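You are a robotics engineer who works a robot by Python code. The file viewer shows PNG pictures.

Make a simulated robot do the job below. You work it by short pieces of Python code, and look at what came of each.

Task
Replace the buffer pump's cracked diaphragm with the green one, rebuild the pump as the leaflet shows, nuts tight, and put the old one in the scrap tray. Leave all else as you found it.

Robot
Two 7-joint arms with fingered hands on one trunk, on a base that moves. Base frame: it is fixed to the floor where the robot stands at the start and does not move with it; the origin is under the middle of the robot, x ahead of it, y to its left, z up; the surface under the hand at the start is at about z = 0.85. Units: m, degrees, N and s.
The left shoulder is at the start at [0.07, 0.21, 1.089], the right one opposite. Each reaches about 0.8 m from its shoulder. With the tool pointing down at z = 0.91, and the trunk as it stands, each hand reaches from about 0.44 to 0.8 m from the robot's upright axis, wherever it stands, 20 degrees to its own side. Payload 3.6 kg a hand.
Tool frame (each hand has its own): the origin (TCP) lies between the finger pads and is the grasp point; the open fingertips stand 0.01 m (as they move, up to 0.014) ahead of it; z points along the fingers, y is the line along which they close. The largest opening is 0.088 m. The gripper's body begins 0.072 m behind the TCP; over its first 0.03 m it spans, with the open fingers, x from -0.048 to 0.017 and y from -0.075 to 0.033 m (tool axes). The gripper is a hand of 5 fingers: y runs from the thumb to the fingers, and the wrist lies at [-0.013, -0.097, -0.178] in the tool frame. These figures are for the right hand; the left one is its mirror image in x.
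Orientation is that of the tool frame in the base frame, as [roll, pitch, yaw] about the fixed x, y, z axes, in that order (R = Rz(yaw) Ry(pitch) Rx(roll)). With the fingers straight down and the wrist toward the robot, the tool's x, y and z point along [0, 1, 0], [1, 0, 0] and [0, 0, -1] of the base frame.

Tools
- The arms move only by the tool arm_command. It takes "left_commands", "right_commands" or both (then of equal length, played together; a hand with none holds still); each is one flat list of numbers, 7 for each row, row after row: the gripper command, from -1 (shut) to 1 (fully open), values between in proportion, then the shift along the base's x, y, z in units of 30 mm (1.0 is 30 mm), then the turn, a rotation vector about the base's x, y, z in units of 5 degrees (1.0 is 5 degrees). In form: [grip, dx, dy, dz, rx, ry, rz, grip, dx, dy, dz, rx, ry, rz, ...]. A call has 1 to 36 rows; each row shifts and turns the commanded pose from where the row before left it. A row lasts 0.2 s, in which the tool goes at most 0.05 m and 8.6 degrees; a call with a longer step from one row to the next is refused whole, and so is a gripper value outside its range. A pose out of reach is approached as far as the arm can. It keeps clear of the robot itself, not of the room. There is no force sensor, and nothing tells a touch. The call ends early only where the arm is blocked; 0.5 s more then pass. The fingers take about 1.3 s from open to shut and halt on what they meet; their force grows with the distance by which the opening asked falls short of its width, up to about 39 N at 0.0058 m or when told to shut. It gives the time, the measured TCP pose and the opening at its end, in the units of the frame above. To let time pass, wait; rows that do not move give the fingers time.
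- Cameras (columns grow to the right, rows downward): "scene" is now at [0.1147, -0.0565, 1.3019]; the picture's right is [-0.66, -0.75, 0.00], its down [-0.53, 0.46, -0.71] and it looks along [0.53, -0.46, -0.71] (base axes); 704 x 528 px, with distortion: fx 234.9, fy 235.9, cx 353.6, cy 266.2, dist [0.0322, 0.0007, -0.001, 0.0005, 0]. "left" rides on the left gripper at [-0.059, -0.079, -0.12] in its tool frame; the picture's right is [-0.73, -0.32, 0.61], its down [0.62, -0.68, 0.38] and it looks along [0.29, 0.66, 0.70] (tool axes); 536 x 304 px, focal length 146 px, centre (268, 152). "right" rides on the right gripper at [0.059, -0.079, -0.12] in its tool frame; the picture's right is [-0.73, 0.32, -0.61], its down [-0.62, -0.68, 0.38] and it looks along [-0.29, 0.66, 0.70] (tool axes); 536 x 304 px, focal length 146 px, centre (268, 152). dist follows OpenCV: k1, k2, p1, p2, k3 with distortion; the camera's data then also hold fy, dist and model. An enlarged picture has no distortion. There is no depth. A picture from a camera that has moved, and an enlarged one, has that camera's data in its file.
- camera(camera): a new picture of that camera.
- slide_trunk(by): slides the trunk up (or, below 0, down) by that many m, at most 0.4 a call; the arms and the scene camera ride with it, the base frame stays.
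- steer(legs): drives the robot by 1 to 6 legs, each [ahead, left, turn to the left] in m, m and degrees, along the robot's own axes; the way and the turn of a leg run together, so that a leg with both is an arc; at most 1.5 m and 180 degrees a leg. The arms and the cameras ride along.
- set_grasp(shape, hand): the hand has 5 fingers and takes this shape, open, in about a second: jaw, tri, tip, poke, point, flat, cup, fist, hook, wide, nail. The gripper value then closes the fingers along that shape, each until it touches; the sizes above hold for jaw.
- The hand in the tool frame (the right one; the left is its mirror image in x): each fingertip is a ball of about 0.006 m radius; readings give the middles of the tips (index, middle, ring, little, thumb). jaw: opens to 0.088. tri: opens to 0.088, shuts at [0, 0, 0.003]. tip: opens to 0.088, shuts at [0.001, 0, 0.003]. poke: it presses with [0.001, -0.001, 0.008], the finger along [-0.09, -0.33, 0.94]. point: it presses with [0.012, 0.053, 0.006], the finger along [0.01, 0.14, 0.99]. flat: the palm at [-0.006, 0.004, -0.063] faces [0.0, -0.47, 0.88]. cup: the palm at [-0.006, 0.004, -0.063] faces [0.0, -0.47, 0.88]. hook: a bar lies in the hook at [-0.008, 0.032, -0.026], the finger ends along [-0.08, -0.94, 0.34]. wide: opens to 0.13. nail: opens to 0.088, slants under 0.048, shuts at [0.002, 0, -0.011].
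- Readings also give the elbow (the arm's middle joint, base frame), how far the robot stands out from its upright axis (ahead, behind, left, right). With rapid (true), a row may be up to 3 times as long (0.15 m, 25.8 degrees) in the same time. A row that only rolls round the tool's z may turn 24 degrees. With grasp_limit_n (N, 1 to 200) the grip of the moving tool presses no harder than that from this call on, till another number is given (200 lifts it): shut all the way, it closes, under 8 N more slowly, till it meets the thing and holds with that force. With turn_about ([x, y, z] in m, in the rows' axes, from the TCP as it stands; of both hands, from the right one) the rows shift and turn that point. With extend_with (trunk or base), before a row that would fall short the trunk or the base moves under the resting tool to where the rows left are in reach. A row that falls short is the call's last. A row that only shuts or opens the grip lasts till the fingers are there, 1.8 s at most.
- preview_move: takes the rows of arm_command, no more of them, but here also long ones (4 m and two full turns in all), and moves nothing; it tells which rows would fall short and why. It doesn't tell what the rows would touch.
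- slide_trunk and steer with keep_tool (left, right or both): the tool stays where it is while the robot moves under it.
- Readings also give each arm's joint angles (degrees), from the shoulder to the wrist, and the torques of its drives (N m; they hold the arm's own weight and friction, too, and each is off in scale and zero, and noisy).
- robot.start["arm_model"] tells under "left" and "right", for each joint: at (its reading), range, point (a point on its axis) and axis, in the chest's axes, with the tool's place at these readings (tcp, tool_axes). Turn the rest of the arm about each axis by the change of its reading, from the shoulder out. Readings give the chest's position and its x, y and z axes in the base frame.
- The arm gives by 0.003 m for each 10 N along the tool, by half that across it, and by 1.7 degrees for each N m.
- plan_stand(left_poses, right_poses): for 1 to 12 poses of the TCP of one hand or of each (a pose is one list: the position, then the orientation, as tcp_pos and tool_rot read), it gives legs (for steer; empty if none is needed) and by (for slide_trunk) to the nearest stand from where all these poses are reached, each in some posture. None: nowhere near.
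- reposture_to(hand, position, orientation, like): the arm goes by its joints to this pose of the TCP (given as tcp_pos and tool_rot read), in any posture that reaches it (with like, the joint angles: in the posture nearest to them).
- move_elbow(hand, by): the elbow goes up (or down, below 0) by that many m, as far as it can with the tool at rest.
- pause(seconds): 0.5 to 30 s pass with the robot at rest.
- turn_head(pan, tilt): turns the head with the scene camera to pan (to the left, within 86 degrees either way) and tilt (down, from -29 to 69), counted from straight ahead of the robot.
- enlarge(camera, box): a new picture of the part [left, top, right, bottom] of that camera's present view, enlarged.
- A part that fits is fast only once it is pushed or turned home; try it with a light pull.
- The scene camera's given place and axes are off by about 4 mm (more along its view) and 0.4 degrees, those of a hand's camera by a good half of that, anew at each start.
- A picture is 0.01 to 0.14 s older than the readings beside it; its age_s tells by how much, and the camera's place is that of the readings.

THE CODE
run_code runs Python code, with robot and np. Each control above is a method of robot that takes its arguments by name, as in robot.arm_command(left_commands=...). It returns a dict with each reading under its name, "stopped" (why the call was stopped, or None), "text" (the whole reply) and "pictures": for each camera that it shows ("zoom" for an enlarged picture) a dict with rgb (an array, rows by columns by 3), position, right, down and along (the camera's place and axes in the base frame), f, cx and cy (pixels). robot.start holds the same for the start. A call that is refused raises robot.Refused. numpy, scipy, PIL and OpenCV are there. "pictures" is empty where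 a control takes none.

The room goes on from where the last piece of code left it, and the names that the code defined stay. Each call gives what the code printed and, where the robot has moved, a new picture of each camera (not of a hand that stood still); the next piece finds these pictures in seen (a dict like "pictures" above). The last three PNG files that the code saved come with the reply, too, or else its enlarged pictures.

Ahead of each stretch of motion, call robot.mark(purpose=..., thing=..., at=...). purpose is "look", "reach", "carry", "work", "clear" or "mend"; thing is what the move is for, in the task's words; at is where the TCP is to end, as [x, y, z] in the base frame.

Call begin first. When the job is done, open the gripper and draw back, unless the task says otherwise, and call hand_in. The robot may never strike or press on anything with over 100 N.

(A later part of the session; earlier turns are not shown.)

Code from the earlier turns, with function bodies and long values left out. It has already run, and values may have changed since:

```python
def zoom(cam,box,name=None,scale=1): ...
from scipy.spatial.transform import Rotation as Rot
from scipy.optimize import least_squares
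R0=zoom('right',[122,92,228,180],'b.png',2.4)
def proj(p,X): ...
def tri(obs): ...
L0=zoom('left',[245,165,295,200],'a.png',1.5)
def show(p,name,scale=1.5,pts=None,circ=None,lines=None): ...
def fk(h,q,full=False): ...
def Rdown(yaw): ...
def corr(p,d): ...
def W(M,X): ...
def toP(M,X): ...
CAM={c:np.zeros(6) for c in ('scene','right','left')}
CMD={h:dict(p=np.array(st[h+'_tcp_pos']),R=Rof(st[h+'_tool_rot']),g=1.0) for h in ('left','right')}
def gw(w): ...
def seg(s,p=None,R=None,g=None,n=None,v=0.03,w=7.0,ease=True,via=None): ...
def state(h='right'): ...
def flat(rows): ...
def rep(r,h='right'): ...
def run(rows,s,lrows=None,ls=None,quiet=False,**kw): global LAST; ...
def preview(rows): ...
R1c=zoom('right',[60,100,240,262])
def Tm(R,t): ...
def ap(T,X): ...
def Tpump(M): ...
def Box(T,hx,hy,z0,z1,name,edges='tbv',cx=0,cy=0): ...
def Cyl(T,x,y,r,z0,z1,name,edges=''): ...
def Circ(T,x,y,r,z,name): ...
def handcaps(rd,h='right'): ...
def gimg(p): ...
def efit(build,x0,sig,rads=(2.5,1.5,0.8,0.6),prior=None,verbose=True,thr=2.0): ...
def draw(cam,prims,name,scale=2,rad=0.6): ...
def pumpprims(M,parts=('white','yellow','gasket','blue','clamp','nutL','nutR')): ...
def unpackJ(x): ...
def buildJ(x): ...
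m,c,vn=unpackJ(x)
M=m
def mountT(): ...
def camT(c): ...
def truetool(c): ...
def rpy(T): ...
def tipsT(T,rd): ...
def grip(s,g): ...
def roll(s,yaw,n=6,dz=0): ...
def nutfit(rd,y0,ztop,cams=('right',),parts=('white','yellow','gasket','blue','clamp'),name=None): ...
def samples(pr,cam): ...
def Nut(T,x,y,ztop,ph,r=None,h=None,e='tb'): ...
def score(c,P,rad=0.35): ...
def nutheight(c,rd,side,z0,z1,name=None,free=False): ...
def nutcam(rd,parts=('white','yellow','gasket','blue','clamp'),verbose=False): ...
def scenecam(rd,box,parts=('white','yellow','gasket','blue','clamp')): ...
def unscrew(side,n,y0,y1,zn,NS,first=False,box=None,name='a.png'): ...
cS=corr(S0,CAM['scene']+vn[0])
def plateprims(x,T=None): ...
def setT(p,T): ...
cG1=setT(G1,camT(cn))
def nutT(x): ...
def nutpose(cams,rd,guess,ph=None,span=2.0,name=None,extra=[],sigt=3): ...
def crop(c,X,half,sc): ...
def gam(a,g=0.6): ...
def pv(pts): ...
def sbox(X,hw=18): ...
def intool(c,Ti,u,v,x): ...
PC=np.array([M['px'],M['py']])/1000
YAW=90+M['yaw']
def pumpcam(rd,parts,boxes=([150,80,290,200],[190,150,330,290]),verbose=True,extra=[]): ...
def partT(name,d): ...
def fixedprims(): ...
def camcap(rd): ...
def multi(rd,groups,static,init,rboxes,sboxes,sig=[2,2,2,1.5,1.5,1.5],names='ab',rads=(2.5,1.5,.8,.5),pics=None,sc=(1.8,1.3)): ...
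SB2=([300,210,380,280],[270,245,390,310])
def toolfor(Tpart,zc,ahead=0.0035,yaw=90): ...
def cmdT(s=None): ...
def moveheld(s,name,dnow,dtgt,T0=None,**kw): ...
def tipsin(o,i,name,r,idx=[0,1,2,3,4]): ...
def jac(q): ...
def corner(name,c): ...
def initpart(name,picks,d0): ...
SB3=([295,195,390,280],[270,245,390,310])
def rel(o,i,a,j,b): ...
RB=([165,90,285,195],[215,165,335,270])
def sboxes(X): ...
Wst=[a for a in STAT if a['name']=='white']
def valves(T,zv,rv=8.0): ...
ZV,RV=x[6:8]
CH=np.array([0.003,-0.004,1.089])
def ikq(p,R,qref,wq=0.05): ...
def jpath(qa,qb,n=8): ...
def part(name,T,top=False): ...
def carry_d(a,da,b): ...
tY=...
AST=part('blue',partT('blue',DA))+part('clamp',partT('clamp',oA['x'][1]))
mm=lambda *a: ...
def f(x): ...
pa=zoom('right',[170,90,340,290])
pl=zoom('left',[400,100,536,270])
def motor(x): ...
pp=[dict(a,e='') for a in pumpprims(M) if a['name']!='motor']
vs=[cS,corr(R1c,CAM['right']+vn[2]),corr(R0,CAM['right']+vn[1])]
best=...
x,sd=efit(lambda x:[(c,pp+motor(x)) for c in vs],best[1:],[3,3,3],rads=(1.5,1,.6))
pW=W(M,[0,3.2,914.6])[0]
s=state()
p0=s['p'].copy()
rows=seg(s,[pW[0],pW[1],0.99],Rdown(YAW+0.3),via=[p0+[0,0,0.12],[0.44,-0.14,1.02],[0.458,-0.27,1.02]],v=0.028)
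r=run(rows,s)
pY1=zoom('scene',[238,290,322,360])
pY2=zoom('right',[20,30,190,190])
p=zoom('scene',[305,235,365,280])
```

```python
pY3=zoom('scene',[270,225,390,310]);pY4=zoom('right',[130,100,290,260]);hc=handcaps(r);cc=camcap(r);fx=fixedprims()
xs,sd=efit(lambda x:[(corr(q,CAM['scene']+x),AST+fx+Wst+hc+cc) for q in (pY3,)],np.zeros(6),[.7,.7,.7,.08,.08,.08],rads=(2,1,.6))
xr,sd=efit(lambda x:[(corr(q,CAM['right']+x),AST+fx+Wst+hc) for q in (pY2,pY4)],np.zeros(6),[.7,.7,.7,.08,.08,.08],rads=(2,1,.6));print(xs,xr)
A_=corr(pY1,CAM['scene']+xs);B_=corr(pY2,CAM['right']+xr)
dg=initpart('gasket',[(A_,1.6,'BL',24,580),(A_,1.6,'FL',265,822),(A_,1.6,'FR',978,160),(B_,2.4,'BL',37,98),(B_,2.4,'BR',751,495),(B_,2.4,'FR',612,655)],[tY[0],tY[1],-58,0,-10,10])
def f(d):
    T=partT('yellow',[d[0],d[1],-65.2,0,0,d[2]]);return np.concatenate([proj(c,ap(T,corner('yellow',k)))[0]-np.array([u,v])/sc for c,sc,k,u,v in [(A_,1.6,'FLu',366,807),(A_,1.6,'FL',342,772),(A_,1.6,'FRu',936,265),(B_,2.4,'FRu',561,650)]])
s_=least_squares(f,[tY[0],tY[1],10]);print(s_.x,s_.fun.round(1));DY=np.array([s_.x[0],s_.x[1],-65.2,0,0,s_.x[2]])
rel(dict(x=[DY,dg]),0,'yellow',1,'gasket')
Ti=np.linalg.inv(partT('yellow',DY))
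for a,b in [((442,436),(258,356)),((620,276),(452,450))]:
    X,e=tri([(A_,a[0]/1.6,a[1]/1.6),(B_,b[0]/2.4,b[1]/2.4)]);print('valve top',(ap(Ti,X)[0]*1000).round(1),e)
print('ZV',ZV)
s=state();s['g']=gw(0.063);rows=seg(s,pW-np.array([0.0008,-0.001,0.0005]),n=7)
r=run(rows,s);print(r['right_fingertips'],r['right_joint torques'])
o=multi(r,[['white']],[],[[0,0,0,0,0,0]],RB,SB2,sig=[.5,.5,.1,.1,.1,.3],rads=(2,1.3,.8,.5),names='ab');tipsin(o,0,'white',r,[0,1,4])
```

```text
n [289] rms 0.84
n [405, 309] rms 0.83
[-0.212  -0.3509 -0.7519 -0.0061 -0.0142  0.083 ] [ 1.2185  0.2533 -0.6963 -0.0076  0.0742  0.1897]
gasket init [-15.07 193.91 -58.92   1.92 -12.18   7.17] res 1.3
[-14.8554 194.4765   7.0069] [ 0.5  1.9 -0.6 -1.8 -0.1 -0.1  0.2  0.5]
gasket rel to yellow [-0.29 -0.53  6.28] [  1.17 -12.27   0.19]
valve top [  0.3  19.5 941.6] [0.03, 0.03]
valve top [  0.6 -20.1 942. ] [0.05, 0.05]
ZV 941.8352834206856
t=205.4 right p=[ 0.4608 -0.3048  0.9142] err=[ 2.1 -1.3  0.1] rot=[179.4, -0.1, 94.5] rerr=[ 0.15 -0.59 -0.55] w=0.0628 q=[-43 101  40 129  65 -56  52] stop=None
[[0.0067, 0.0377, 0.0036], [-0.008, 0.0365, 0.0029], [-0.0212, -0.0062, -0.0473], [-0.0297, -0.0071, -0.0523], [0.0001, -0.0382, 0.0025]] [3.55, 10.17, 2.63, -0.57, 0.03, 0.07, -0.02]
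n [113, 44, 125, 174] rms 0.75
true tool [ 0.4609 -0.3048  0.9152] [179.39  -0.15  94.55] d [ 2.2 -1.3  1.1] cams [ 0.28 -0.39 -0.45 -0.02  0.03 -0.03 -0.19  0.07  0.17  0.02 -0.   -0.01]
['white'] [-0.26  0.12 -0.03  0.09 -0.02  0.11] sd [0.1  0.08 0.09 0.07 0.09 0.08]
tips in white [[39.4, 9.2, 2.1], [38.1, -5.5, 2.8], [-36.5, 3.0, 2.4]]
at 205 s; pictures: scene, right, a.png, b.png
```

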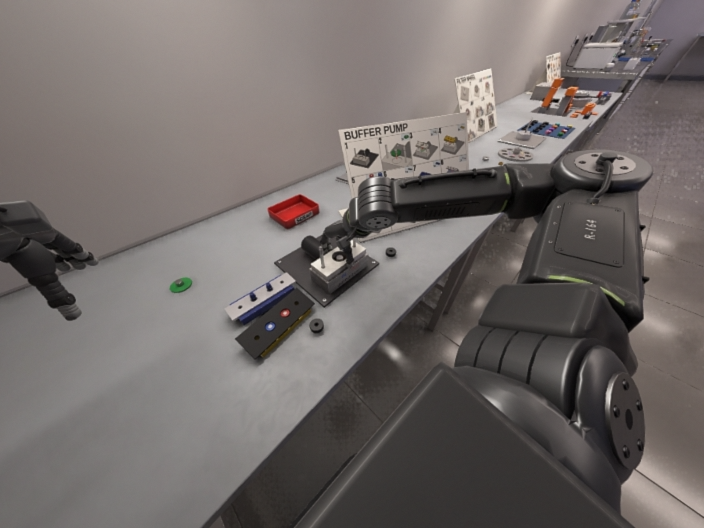

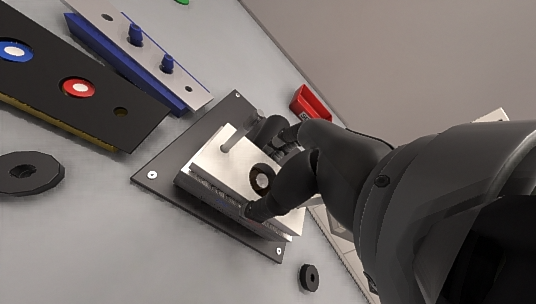

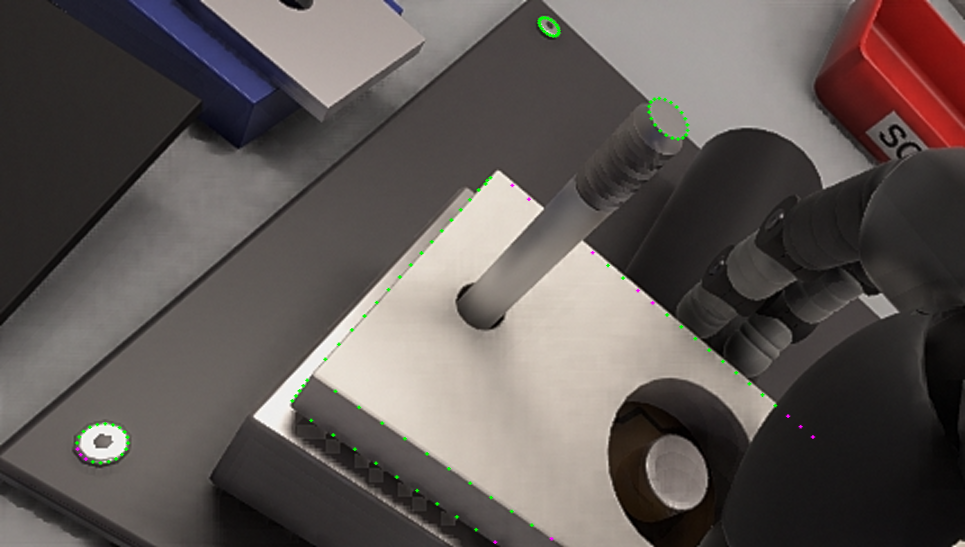

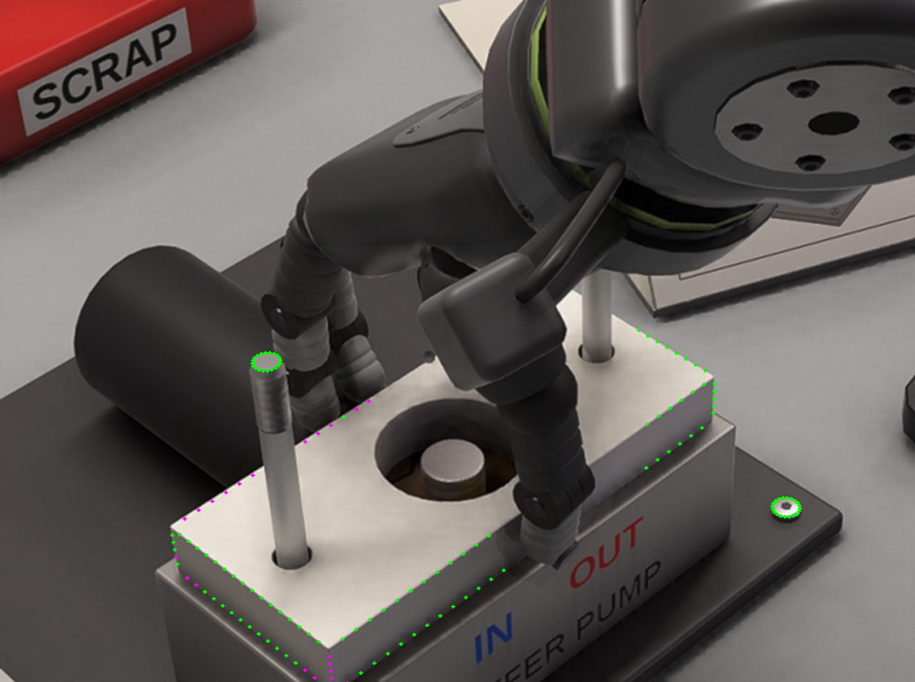

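```python
s=state();s['g']=gw(0.053);rows=seg(s,s['p']+[-0.001,0,0],n=1)+seg(s,s['p']+[0,0,-0.0018],n=1)+[[s['g'],0,0,0,0,0,0]]+grip(s,gw(0.040))+[[s['g'],0,0,0,0,0,0]]*2
r=run(rows,s);print(r['right_fingertips'],r['right_joint torques']);GRASP_W=state()
o=multi(r,[['white']],[],[[0,0,0,0,0,0]],RB,SB2,sig=[1,1,.5,.5,.5,.5],rads=(2,1.3,.8,.5),names='');tipsin(o,0,'white',r,[0,1,4])
robot.mark(purpose='carry',thing='white plate',at=[0.37,-0.56,0.862])
s=state();rows=seg(s,s['p']+[0,0,0.018],n=4)
r=run(rows,s);print(r['right_fingertips'],r['right_joint torques'])
o=multi(r,[['white']],[],[[0,0,15.5,0,0,0]],RB,SB2,sig=[1,1,2,.7,.7,.5],rads=(3,2,1.3,.8,.5),names='b');tipsin(o,0,'white',r,[0,1,4])
```

```text
t=208.0 right p=[ 0.4596 -0.3052  0.9133] err=[ 1.9 -1.7  1. ] rot=[179.6, -0.2, 94.7] rerr=[ 0.23 -0.38 -0.35] w=0.0456 q=[-43 101  40 129  65 -56  52] stop=None
[[0.0063, 0.0318, 0.003], [-0.0079, 0.0317, 0.0025], [-0.021, -0.0029, -0.0545], [-0.031, -0.0055, -0.0611], [-0.0005, -0.0329, 0.0025]] [3.54, 8.96, 2.78, -0.17, -0.01, 0.13, 0.01]
n [107, 42, 121, 163] rms 0.73
true tool [ 0.46   -0.3054  0.9142] [179.53  -0.08  94.57] d [ 2.3 -1.9  1.9] cams [ 0.54 -0.34 -1.38 -0.03  0.02 -0.01 -0.22 -0.1   0.33  0.01 -0.   -0.  ]
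['white'] [ 0.34  0.21 -0.08  0.19 -0.22  0.15] sd [0.14 0.1  0.18 0.1  0.21 0.09]
tips in white [[31.9, 8.2, 1.4], [31.8, -6.0, 2.0], [-32.8, 1.7, 1.7]]
t=209.4 right p=[ 0.4586 -0.3055  0.93  ] err=[ 0.9 -2.  -0.3] rot=[179.8, -0.3, 94.6] rerr=[ 0.32 -0.17 -0.45] w=0.0505 q=[-40 100  40 129  68 -58  50] stop=None
[[0.0066, 0.0331, 0.0039], [-0.0075, 0.0328, 0.0045], [-0.0211, -0.0032, -0.0561], [-0.0313, -0.0041, -0.0601], [0.0, -0.0325, 0.0038]] [5.73, 9.71, 4.37, -0.51, -0.16, 0.17, -0.01]
n [118, 40, 130, 180] rms 0.71
true tool [ 0.4581 -0.3061  0.9301] [179.78  -0.21  94.63] d [ 0.4 -2.6 -0.2] cams [-0.27  0.07 -0.84  0.03  0.03 -0.01 -0.27 -0.02  0.12  0.02  0.   -0.01]
['white'] [-1.76  1.26 16.34  3.33 -0.1   0.13] sd [0.14 0.09 0.16 0.1  0.15 0.08]
tips in white [[33.4, 6.9, -0.4], [33.0, -7.2, -0.2], [-32.2, 0.6, -0.1]]
at 209 s; pictures: scene, right, b.png
```

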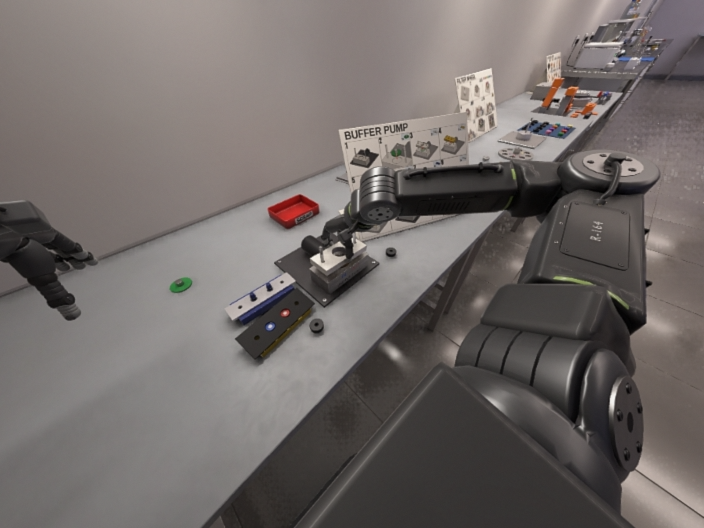

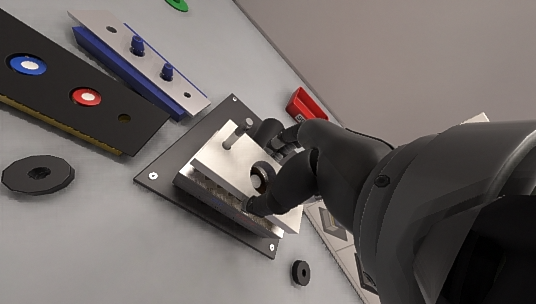

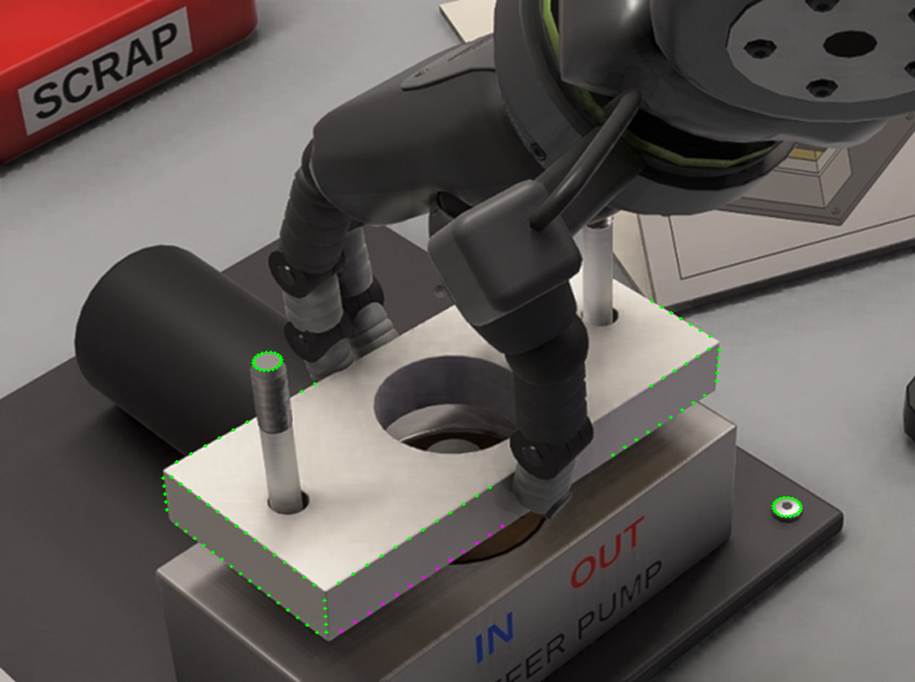

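```python
s=state();Rx=lambda a:Rot.from_euler('x',a,degrees=True).as_matrix();Ry=lambda a:Rot.from_euler('y',a,degrees=True).as_matrix()
rows=seg(s,s['p']+[0.0012,-0.0003,0.012],Rx(-2.5)@s['R'],n=2,ease=False)+seg(s,s['p']+[0,0,0.058],n=8)
r=run(rows,s);print(r['right_fingertips'],r['right_joint torques'])
o=multi(r,[['white']],[],[[-0.5,0.5,86,0.8,0,0]],RB,SB3,sig=[2,2,3,1.5,1.5,1.5],rads=(3.5,2.5,1.5,.8,.5),names='ab',sc=(1.8,1.5));tipsin(o,0,'white',r,[0,1,4])
```

```text
t=212.0 right p=[ 0.4603 -0.3055  1.0007] err=[ 1.4 -1.7  0.4] rot=[179.9, 2.5, 94.6] rerr=[ 0.02 -0.32 -0.44] w=0.0411 q=[-32 104  45 126  79 -67  46] stop=None
[[0.0073, 0.032, 0.0033], [-0.0075, 0.0321, 0.0034], [-0.0211, -0.0032, -0.0561], [-0.0307, -0.0057, -0.0595], [0.001, -0.0328, 0.0032]] [5.8, 11.71, 4.45, -1.8, -0.34, 0.35, -0.03]
n [112, 40, 122, 125] rms 0.73
true tool [ 0.4599 -0.3053  1.0011] [179.83   2.62  94.59] d [ 1.  -1.5  0.8] cams [ 0.04  0.27  0.34 -0.02  0.11 -0.06  0.06 -0.33  0.18 -0.01 -0.03  0.  ]
['white'] [ 0.14  0.54 86.66  0.29 -0.19 -0.47] sd [0.24 0.18 0.26 0.1  0.15 0.09]
tips in white [[32.2, 9.2, 0.8], [32.4, -5.6, 1.4], [-32.6, 2.5, 1.2]]
at 212 s; pictures: scene, right, a.png, b.png
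```

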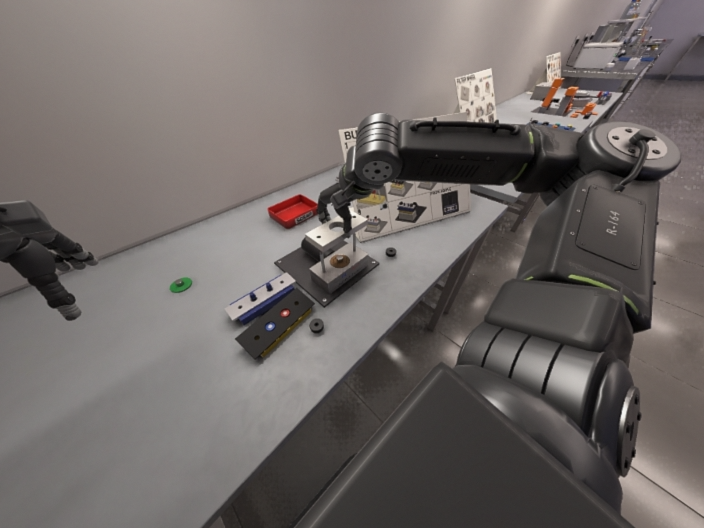

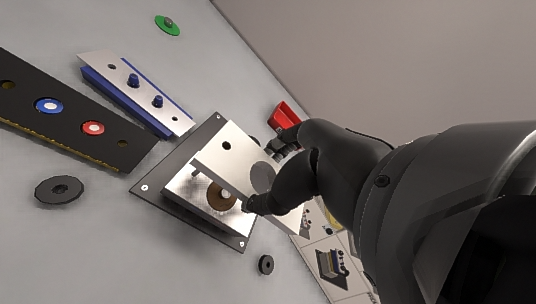

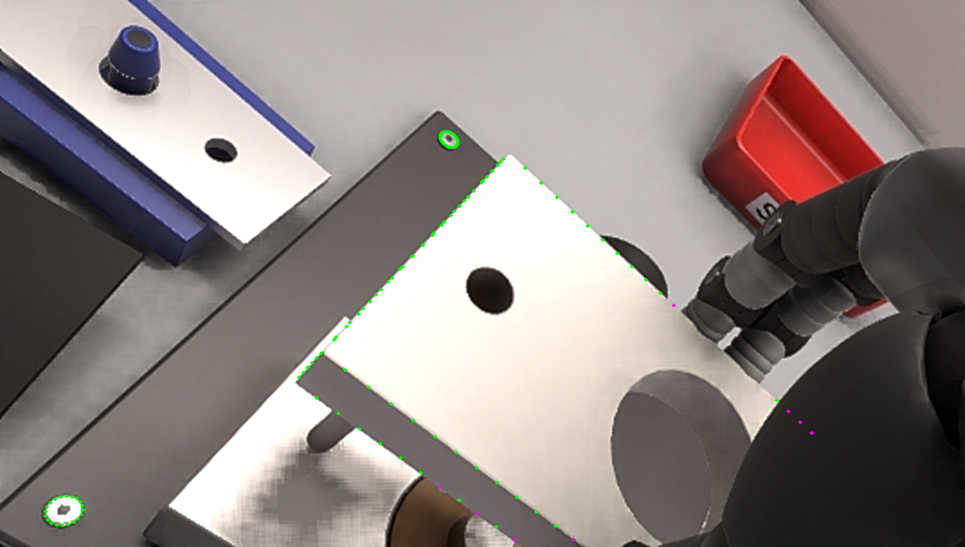

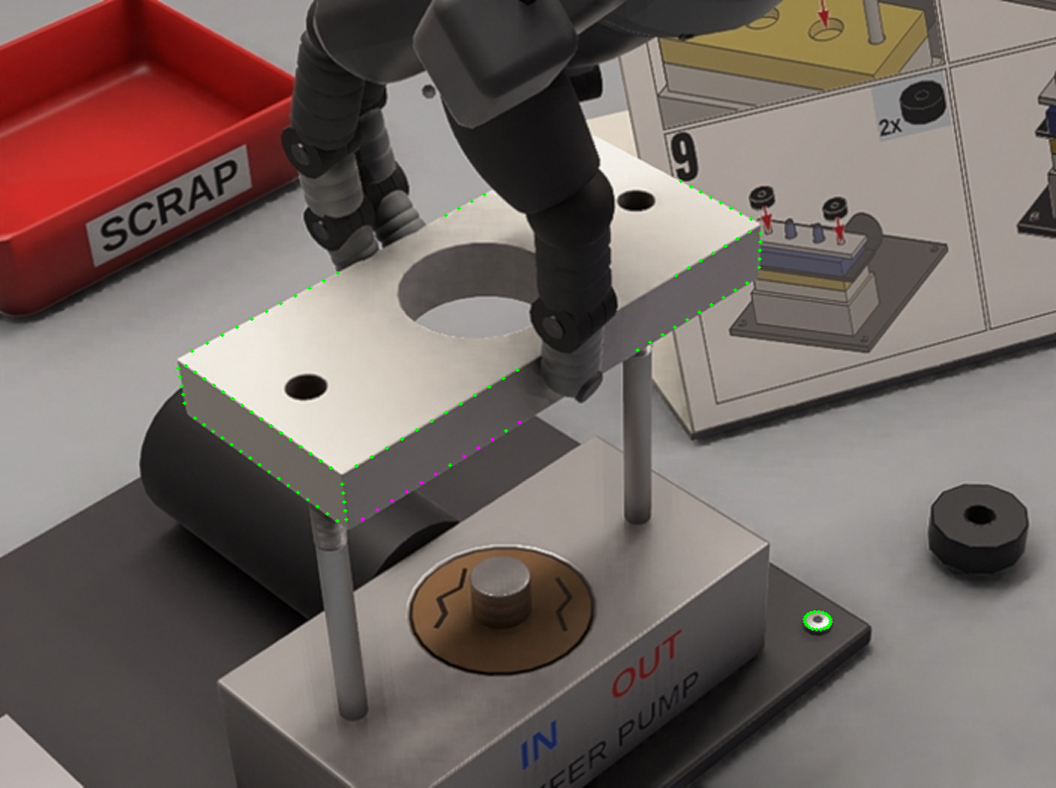

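```python
cs4=o['cams'];hc=handcaps(r);cc=camcap(r);dW=o['x'][0].copy();TW=partT('white',dW);Tp=Tpump(M)
def b_(x):
    P=[dict(a,e='') for a in fixedprims() if a['name']!='base']+[Box(TW,M['hx'],M['hy'],x[0],M['zw'],'white','b'),Box(Tp,x[2],x[3],M['zp'],x[1],'base','tv')]
    return [(cs4[0],P+hc),(cs4[2],P+hc+cc),(cs4[3],P+hc+cc)]
x,sd=efit(b_,[901.6,901.6,33.5,68.8],[1,1,1,1],rads=(1.5,1,.6));print(x,sd)
T_old=partT('white',dW);M['zb']=float((x[0]+x[1])/2);M['bx'],M['by']=x[2],x[3]
dn=dW;T0=cmdT();tW=toP(M,[0.366,-0.538,0])[0];dz=852.2-M['zb']
s=state()
T=partT('white',[tW[0],tW[1],dz+7,0,0,-0.5])@np.linalg.inv(partT('white',dn))@T0
rows=seg(s,T[:3,3],T[:3,:3],via=[[s['p'][0]-0.04,-0.36,s['p'][2]+0.02],[T[0,3],T[1,3],s['p'][2]+0.02],[T[0,3],T[1,3],0.96]],v=0.028)
print((np.cumsum(np.array(rows)[:,1:4]*0.03,0)+CMD['right']['p']).round(3).tolist())
rows+=seg(s,s['p']+[0,0,-0.007],n=3)
txt=robot.preview_move(right_commands=flat(rows))['text'];print(txt[:200]);assert txt.startswith('every')
robot.mark(purpose='carry',thing='white plate',at=[float(a) for a in s['p']])
r=run(rows,s);print(r['right_fingertips'],r['right_joint torques'])
oW=multi(r,[['white']],[],[[tW[0],tW[1],dz,0,0,-0.5]],RB,sboxes(s['p']),sig=[2,2,2,1.5,1.5,1.5],rads=(3,2,1.2,.7,.5),names='ab');tipsin(oW,0,'white',r,[0,1,4])
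```

```text
n [50, 120, 122] rms 0.53
[901.8591 901.3383  33.5879  69.0042] [0.0736 0.0626 0.0531 0.06  ]
[[0.453, -0.313, 1.003], [0.446, -0.325, 1.006], [0.438, -0.342, 1.008], [0.429, -0.361, 1.01], [0.419, -0.383, 1.011], [0.41, -0.407, 1.01], [0.4, -0.432, 1.007], [0.391, -0.458, 1.001], [0.382, -0.482, 0.992], [0.375, -0.504, 0.978], [0.37, -0.52, 0.959], [0.367, -0.529, 0.937], [0.366, -0.533, 0.916], [0.365, -0.534, 0.897], [0.365, -0.535, 0.882], [0.365, -0.535, 0.871]]
every row is in reach
right fingertips at the last pose, as now bent (base frame): [[0.397, -0.527, 0.861], [0.398, -0.541, 0.862], [0.364, -0.555, 0.921], [0.363, -0.565, 0.925], [0.332, -0.538, 0.86
t=216.4 right p=[ 0.3651 -0.5373  0.8636] err=[ 0.  -2.7 -0.6] rot=[-179.7, 2.5, 94.7] rerr=[ 0.29 -0.09 -0.33] w=0.0422 q=[-48  61  58 110  78 -65 -12] stop=None
[[0.0073, 0.032, 0.0033], [-0.0075, 0.0321, 0.0034], [-0.0203, -0.0033, -0.055], [-0.0307, -0.0057, -0.0595], [0.0003, -0.0322, 0.0033]] [1.32, 12.81, 3.92, 1.16, 0.07, 0.31, -0.08]
n [74, 23, 85, 119] rms 0.56
true tool [ 0.3671 -0.5363  0.8643] [-179.82    2.63   94.75] d [ 2.  -1.7  0. ] cams [-0.1  -2.02  0.44  0.07  0.    0.   -0.11 -0.02 -0.08  0.02  0.    0.01]
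['white'] [-111.23 -222.35  -49.7    -0.33   -0.27    0.62] sd [0.3  0.48 0.53 0.25 0.21 0.12]
tips in white [[32.0, 9.0, 0.7], [32.0, -5.8, 1.2], [-32.2, 2.7, 1.4]]
at 216 s; pictures: scene, right, a.png, b.png
```

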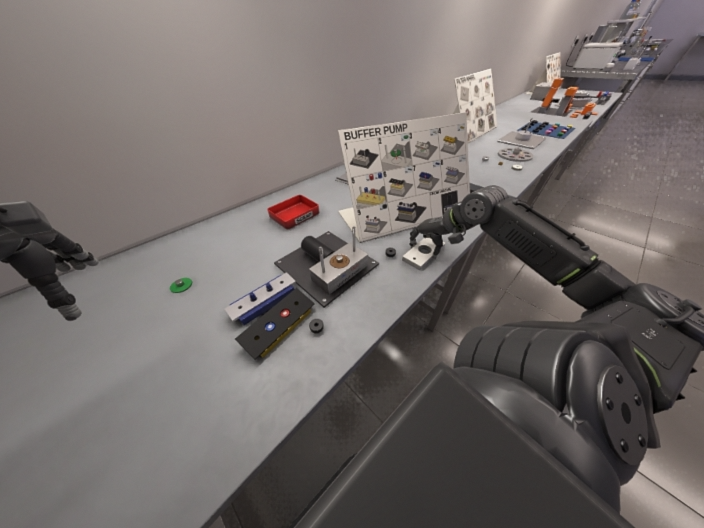

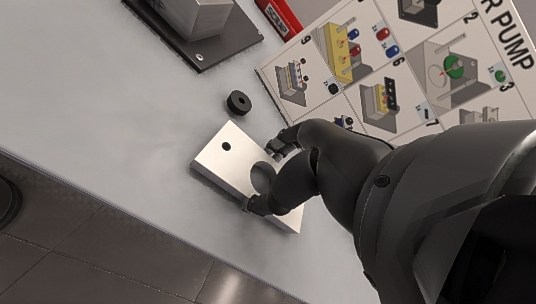

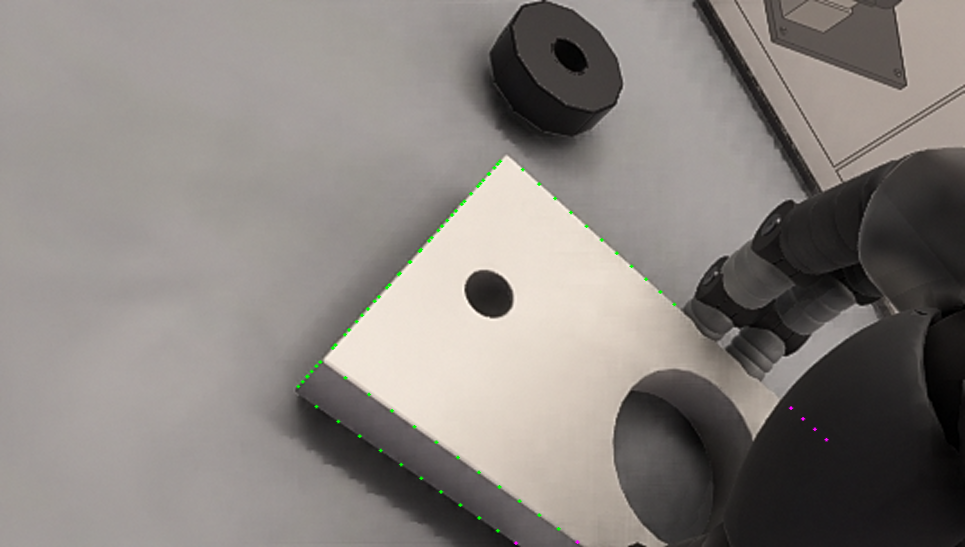

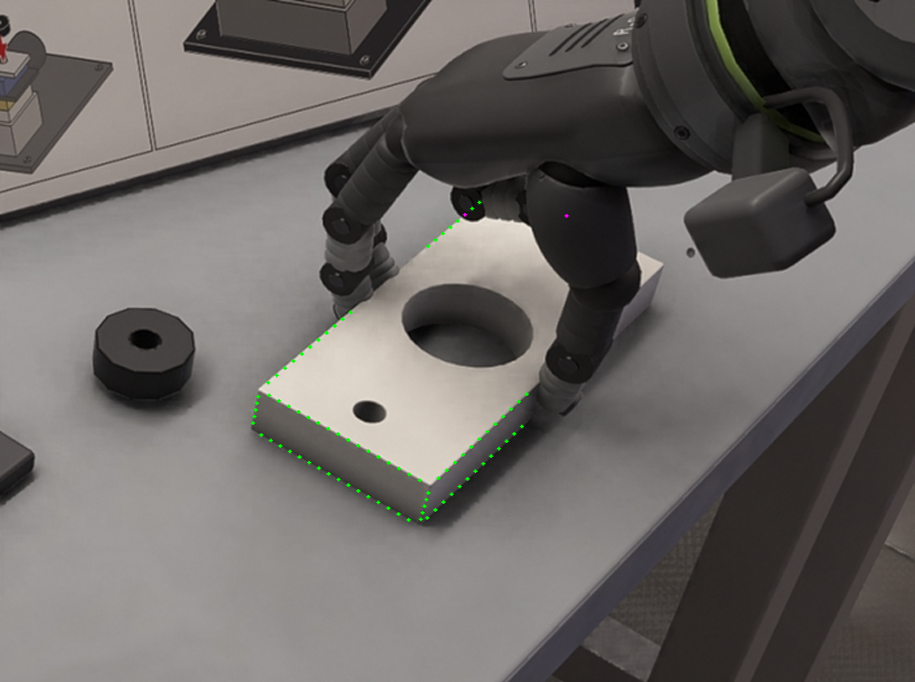

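```python
DW=oW['x'][0].copy();PUT_W=state()
p=zoom('scene',[340,112,476,215]);show(p,'a.png',1.6)
pD=zoom('scene',[322,246,358,274]);pD2=zoom('scene',[285,212,385,300]);Tp=Tpump(M)
_fixed0=fixedprims
def fixedprims(base='tv'):
    P=_fixed0()
    for a in P:
        if a['name']=='base': a['e']=base
        if a['name']=='stud': a['e']='s'; a['z1']=0.957
    return P+[Cyl(Tpump(M),0,y,4,957,M['zs']-2,'stud') for y in (-M['s'],M['s'])]
def dia(T,x,y,zt,D):
    """zt: top of the disc; D=(disc r, disc h, knob r, knob h)"""
    return [Cyl(T,x,y,D[0],zt-D[1],zt,'disc','tb'),Cyl(T,x,y,D[2],zt,zt+D[3],'knob','tb')]
xs,sd=efit(lambda x:[(corr(pD2,CAM['scene']+x),fixedprims())],np.zeros(6),[.7,.7,.7,.08,.08,.08],rads=(2,1,.6));cD=corr(pD,CAM['scene']+xs)
def b_(x):
    P=dia(Tp,x[0],x[1],x[2],[x[3],0.01,x[4],x[5]])+[Circ(Tp,0,0,x[6],M['zb'],'recess')]
    for a in P: a['n']=48
    P[0]['e']='t';return [(cD,P)]
x,sd=efit(b_,[0,0,901,21.5,7,11.5,22.8],[.5,.5,1,1,1,2,1],rads=(1.2,.7,.4,.25));print(x,sd);draw(*b_(x)[0],'b.png',1.3,0.3);OLD=x
pG=zoom('scene',[165,273,197,297]);cG=corr(pG,CAM['scene']+xs);I4=np.eye(4)
def g_(x):
    P=dia(I4,x[0],x[1],x[2],x[3:7])
    for a in P: a['n']=40
    return [(cG,P),(cG1,P),(corr(L0,CAM['left']),P)][:2]
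x,sd=efit(g_,[691,11.2,856.3,21.5,4,7,11.5],[2,2,2,1,1,1,1],rads=(2,1.2,.7,.4));print(x,sd);draw(*g_(x)[0],'c.png',1.1,0.4);GRN=x
```

```text
n [254] rms 0.74
n [90] rms 0.45
[  0.118    0.0156 901.4759  23.6487   7.6402  11.9991  22.8   ] [0.3421 0.297  0.4322 0.0473 0.042  0.0891 1.    ]
n [104, 88] rms 0.58
[690.4392  10.7869 856.1503  23.6236   0.0237   7.8346  11.9094] [0.0744 0.0386 0.07   0.0308 0.0705 0.0417 0.0687]
at 216 s; pictures: a.png, b.png, c.png
```

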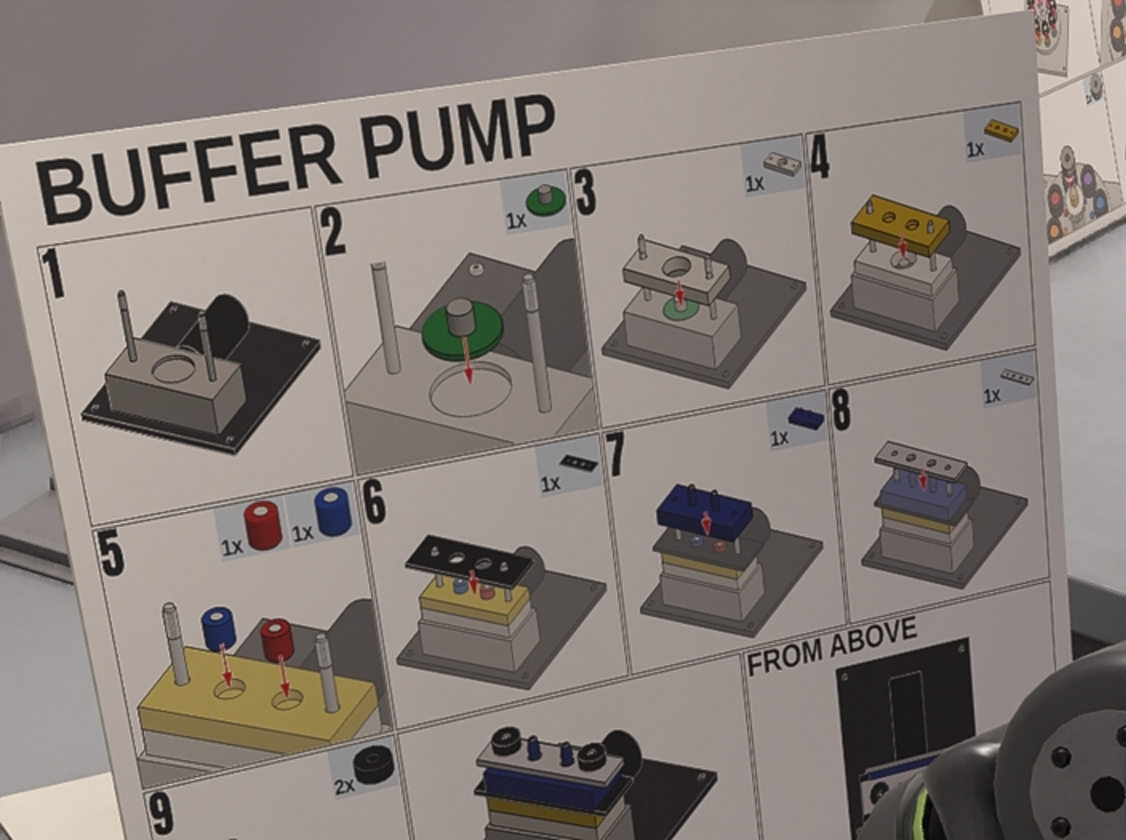

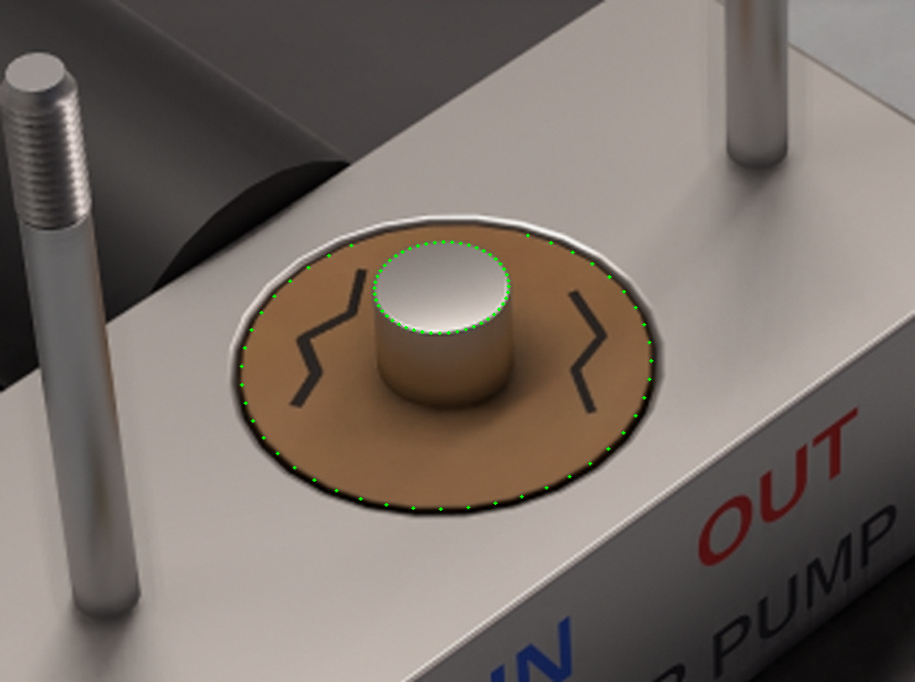

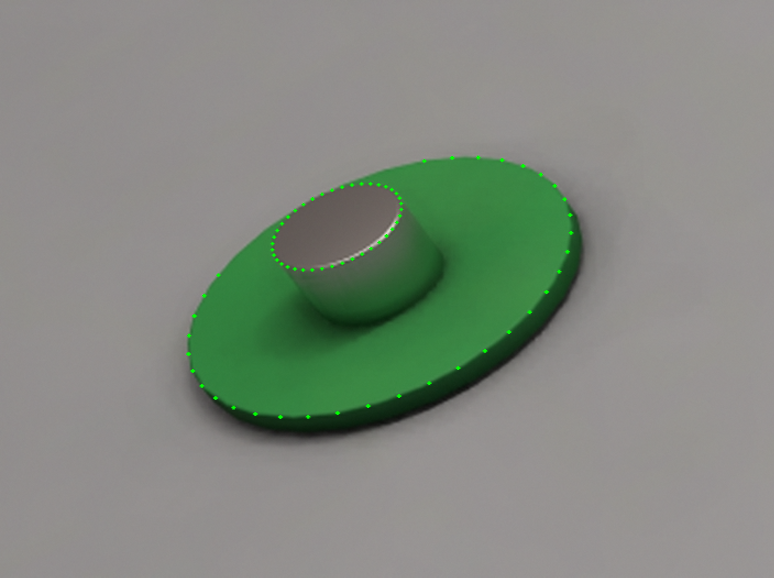

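```python
DD=(23.63,4.0,7.75,11.95)
s=state();rows=grip(s,gw(0.068))
robot.mark(purpose='clear',thing='white plate',at=[0.375,-0.51,0.99])
p0=s['p'].copy();rows+=seg(s,p0+[0,0,0.03],n=2,ease=False);s['g']=gw(0.034)
rows+=seg(s,[0.378,-0.51,0.99],Rdown(97),via=[p0+[0,0,0.09]],n=5)
r=run(rows,s)
qa=np.array(r['right_joint angles'])
for ref in ([100,78,-85,125,78,-72,42],[125,78,-110,125,78,-70,42]):
    q2,e=ikq([PC[0],PC[1],1.0],Rdown(98),ref);print(e);jpath(qa,q2,8)
```

```text
t=219.3 right p=[ 0.3777 -0.5114  0.9908] err=[-0.3 -1.4  0.8] rot=[-179.9, 0.2, 96.6] rerr=[-0.21  0.08 -0.4 ] w=0.0306 q=[-46  71  74 110  88 -82  -4] stop=None
6.892208349820365e-05
 from [-46.  71.  74. 110.  88. -82.  -4.] to [101.  81. -84. 124.  79. -73.  37.]
    [ 0.407 -0.466  0.984] tilt 4;    [ 0.433 -0.42   0.981] tilt 6;    [ 0.451 -0.379  0.985] tilt 7;    [ 0.462 -0.345  0.991] tilt 6;    [ 0.467 -0.322  0.996] tilt 4;    [ 0.467 -0.309  0.999] tilt 2;    [ 0.464 -0.305  1.001] tilt 1;
8.011517806104275e-05
 from [-46.  71.  74. 110.  88. -82.  -4.] to [ 125.   81. -110.  124.   81.  -69.   38.]
    [ 0.412 -0.459  0.982] tilt 5;    [ 0.441 -0.406  0.981] tilt 7;    [ 0.46  -0.359  0.986] tilt 7;    [ 0.47  -0.324  0.994] tilt 6;    [ 0.473 -0.302  0.999] tilt 4;    [ 0.471 -0.294  1.002] tilt 2;code59:10: RuntimeWarning: invalid value encountered in arccos
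  a,b=fk('right',qa*(1-t)+qb*t);print('   ',(a+CH).round(3),'tilt',round(np.degrees(np.arccos(-b[2,2]))),end=';')
Traceback (most recent call last):
  File "code80", line 9, in <module>
    q2,e=ikq([PC[0],PC[1],1.0],Rdown(98),ref);print(e);jpath(qa,q2,8)
                                                       ~~~~~^^^^^^^^^
  File "code59", line 10, in jpath
    a,b=fk('right',qa*(1-t)+qb*t);print('   ',(a+CH).round(3),'tilt',round(np.degrees(np.arccos(-b[2,2]))),end=';')
                                                                     ~~~~~^^^^^^^^^^^^^^^^^^^^^^^^^^^^^^^^
ValueError: cannot convert float NaN to integer
at 219 s; pictures: scene, right
```

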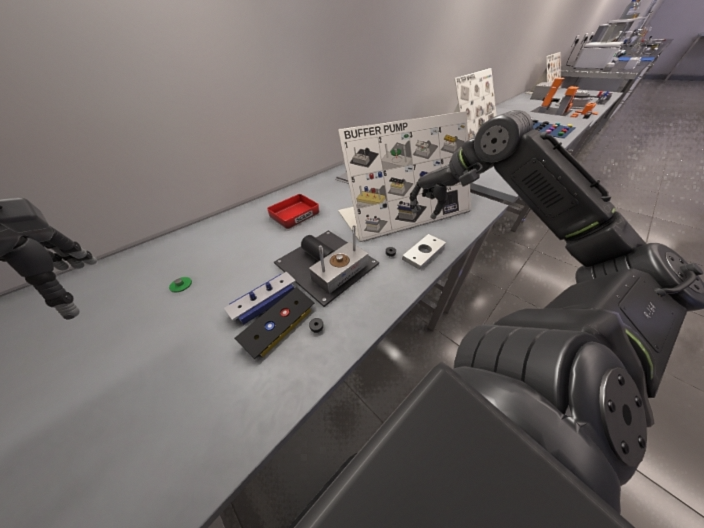

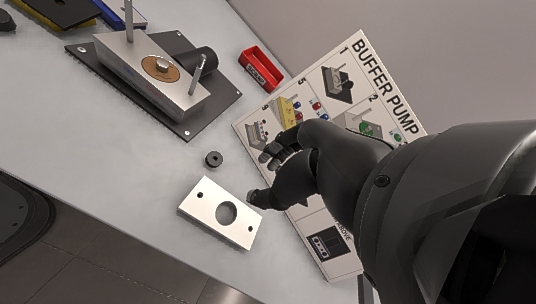

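```python
def jpath(qa,qb,n=8):
    print(' from',np.round(qa),'to',np.round(qb))
    for t in np.linspace(0,1,n+1)[1:-1]:
        a,b=fk('right',qa*(1-t)+qb*t);print('   ',(a+CH).round(3),'tilt',round(float(np.degrees(np.arccos(min(1,-b[2,2]))))),end=';')
    print()
pH=np.array([PC[0],PC[1],1.04]);q2,e=ikq(pH,Rdown(98),[120,78,-105,125,80,-70,40]);print(e);jpath(qa,q2,8)
pO=W(M,[0,0.5,911.3])[0]
robot.mark(purpose='reach',thing='cracked diaphragm',at=[float(a) for a in pO])
r=robot.reposture_to(hand='right',position=[float(a) for a in pH],orientation=[180,0,98],like=[float(a) for a in q2])
CMD['right'].update(p=pH.copy(),R=Rdown(98));rep(r);print(r['text'][-300:])
s=state();rows=seg(s,pO,n=8);preview(rows)
s2=dict(s);rr=rows+seg(s2,[PC[0]+.02,PC[1],1.0],n=2)+seg(s2,[.77,-.365,0.90],Ry(-14)@Rdown(88),n=8)+seg(s2,[.69,.011,0.95],Rdown(100),n=8)+seg(s2,[.69,.011,0.865],n=2)+seg(s2,[PC[0],PC[1],1.0],n=8);print(len(rr));preview(rr[:36])
```

```text
0.00011836256030763494
 from [-46.  71.  74. 110.  88. -82.  -4.] to [ 124.   79. -102.  121.   86.  -75.   36.]
    [ 0.41  -0.461  0.985] tilt 5;    [ 0.437 -0.41   0.988] tilt 8;    [ 0.456 -0.364  0.997] tilt 9;    [ 0.467 -0.328  1.009] tilt 8;    [ 0.471 -0.305  1.02 ] tilt 6;    [ 0.47  -0.295  1.029] tilt 3;    [ 0.466 -0.297  1.036] tilt 1;
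t=223.8 right p=[ 0.4605 -0.3076  1.04  ] err=[0.8 0.1 0. ] rot=[179.7, -0.1, 98.0] rerr=[ 0.14 -0.28 -0.  ] w=0.0305 q=[ 132   78 -110  122   86  -74   37] stop=None
0.5048, 1.144]
trunk travel left (down, up): [-0.626, 0.314]
robot x, y, heading: [0.0003, 0.0007, -0.1]
stands out: [0.576, 0.267, 0.434, 0.578]
chest position: [0.0031, -0.0038, 1.0896]
chest axes: [[1.0, -0.0001, -0.0024], [0.0001, 1.0, 0.004], [0.0024, -0.004, 1.0]]
head pan, tilt: [-41.1, 44.8]
every row is in reach
right fingertips at the last pose, as now bent (base frame): [[0.482, -0.297, 0.907], [0.483, -0.312, 0.908], [0.457, -0.329, 0.957], [0.457, -0.338, 0.963], [0.437, -0.31, 0.908]]
36
every row is in reach
right fingertips at the last pose, as now bent (base frame): [[0.481, -0.297, 0.996], [0.483, -0.312, 0.997], [0.457, -0.329, 1.046], [0.458, -0.338, 1.052], [0.437, -0.311, 0.997]]
at 224 s; pictures: scene, right
```

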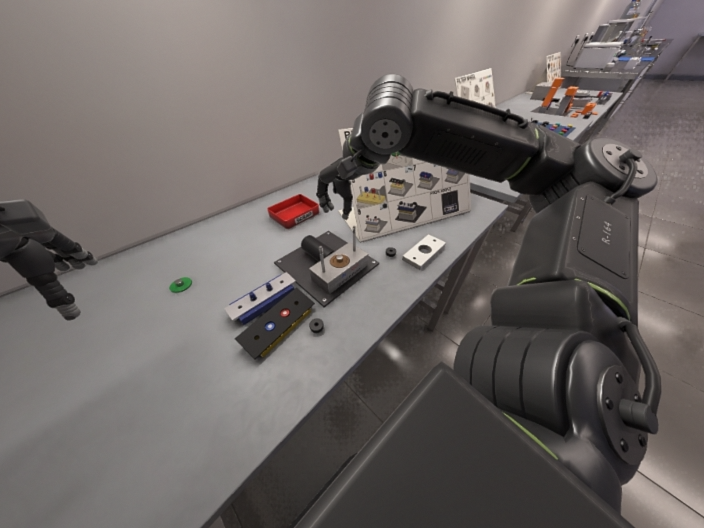

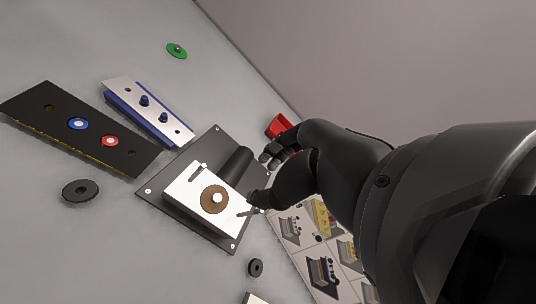

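```python
s=state();rows=seg(s,pO+[0,0,0.0012],n=9)
r=run(rows,s);print(r['right_fingertips'],r['right_joint torques'])
def diaT(d): return Tpump(M)@Tm(Rot.from_rotvec(np.radians([d[3],d[4],0])).as_matrix(),np.array(d[:3])/1000)
def diaprims(d,e='t'):
    P=dia(diaT(d),0,0,0,DD);P[0]['e']=e;P[1]['e']='t'
    for a in P: a['n']=40
    return P
def diafit(rd,d0,sig=[2,2,2,2,2],sb=None,names='ab',rads=(2.5,1.5,.8,.4),e='t',static=[]):
    rp=[zoom('right',b) for b in ([225,150,305,215],[165,90,300,260])];sp=[zoom('scene',b) for b in (sb or [318,238,362,274],[285,212,385,300])]
    hc=handcaps(rd);hc=[dict(h,r=h['r']*0.85) for h in hc];cc=camcap(rd);fx=fixedprims()+static
    def build(x):
        P=fx+diaprims(x[12:],e);return [(corr(p,CAM['right']+x[:6]),P+hc) for p in rp]+[(corr(p,CAM['scene']+x[6:12]),P+hc+cc) for p in sp]
    x,sd=efit(build,np.r_[np.zeros(12),d0],np.r_[[.7,.7,.7,.08,.08,.08]*2,sig],rads=rads)
    b=build(x);T=truetool(b[0][0]);print('true tool',T[:3,3],rpy(T),'d',((T[:3,3]-CMD['right']['p'])*1000).round(1),'cams',x[:12].round(2));print('dia',x[12:].round(2),sd[12:].round(2))
    print('tips',(ap(np.linalg.inv(diaT(x[12:]))@T,np.array(rd['right_fingertips'])[[0,1,4]])*1000).round(1).tolist())
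    if 'a' in names: draw(*b[0],'a.png',1.8,0.4)
    if 'b' in names: draw(*b[2],'b.png',1.2,0.4)
    return dict(d=x[12:],T=T,cams=[a[0] for a in b])
od=diafit(r,[0.1,0,901.5,0,0],[.3,.3,.3,.1,.1])
```

```text
t=226.1 right p=[ 0.46   -0.3063  0.9108] err=[ 0.3  0.9 -1.7] rot=[179.7, 0.0, 98.0] rerr=[ 0.04 -0.3  -0.  ] w=0.0305 q=[ 115   82 -116  128   66  -58   44] stop=None
[[0.0067, 0.0227, 0.0044], [-0.0082, 0.0226, 0.0037], [-0.0203, -0.0061, -0.0462], [-0.03, -0.0068, -0.0515], [-0.0009, -0.0231, 0.003]] [5.01, -5.05, 4.19, 0.05, -0.23, 0.28, 0.02]
n [66, 217, 122, 221] rms 0.71
true tool [ 0.46   -0.3066  0.9121] [179.8   -0.01  97.96] d [ 0.3  0.6 -0.4] cams [ 0.94  0.01 -0.26  0.07  0.04 -0.08 -0.05  0.19  0.3   0.04 -0.01 -0.01]
dia [ -0.07  -0.01 901.64   0.    -0.01] [0.13 0.11 0.16 0.09 0.09]
tips [[22.7, 9.0, 6.2], [23.5, -5.9, 6.9], [-22.6, -1.2, 7.4]]
at 226 s; pictures: scene, right, a.png, b.png
```

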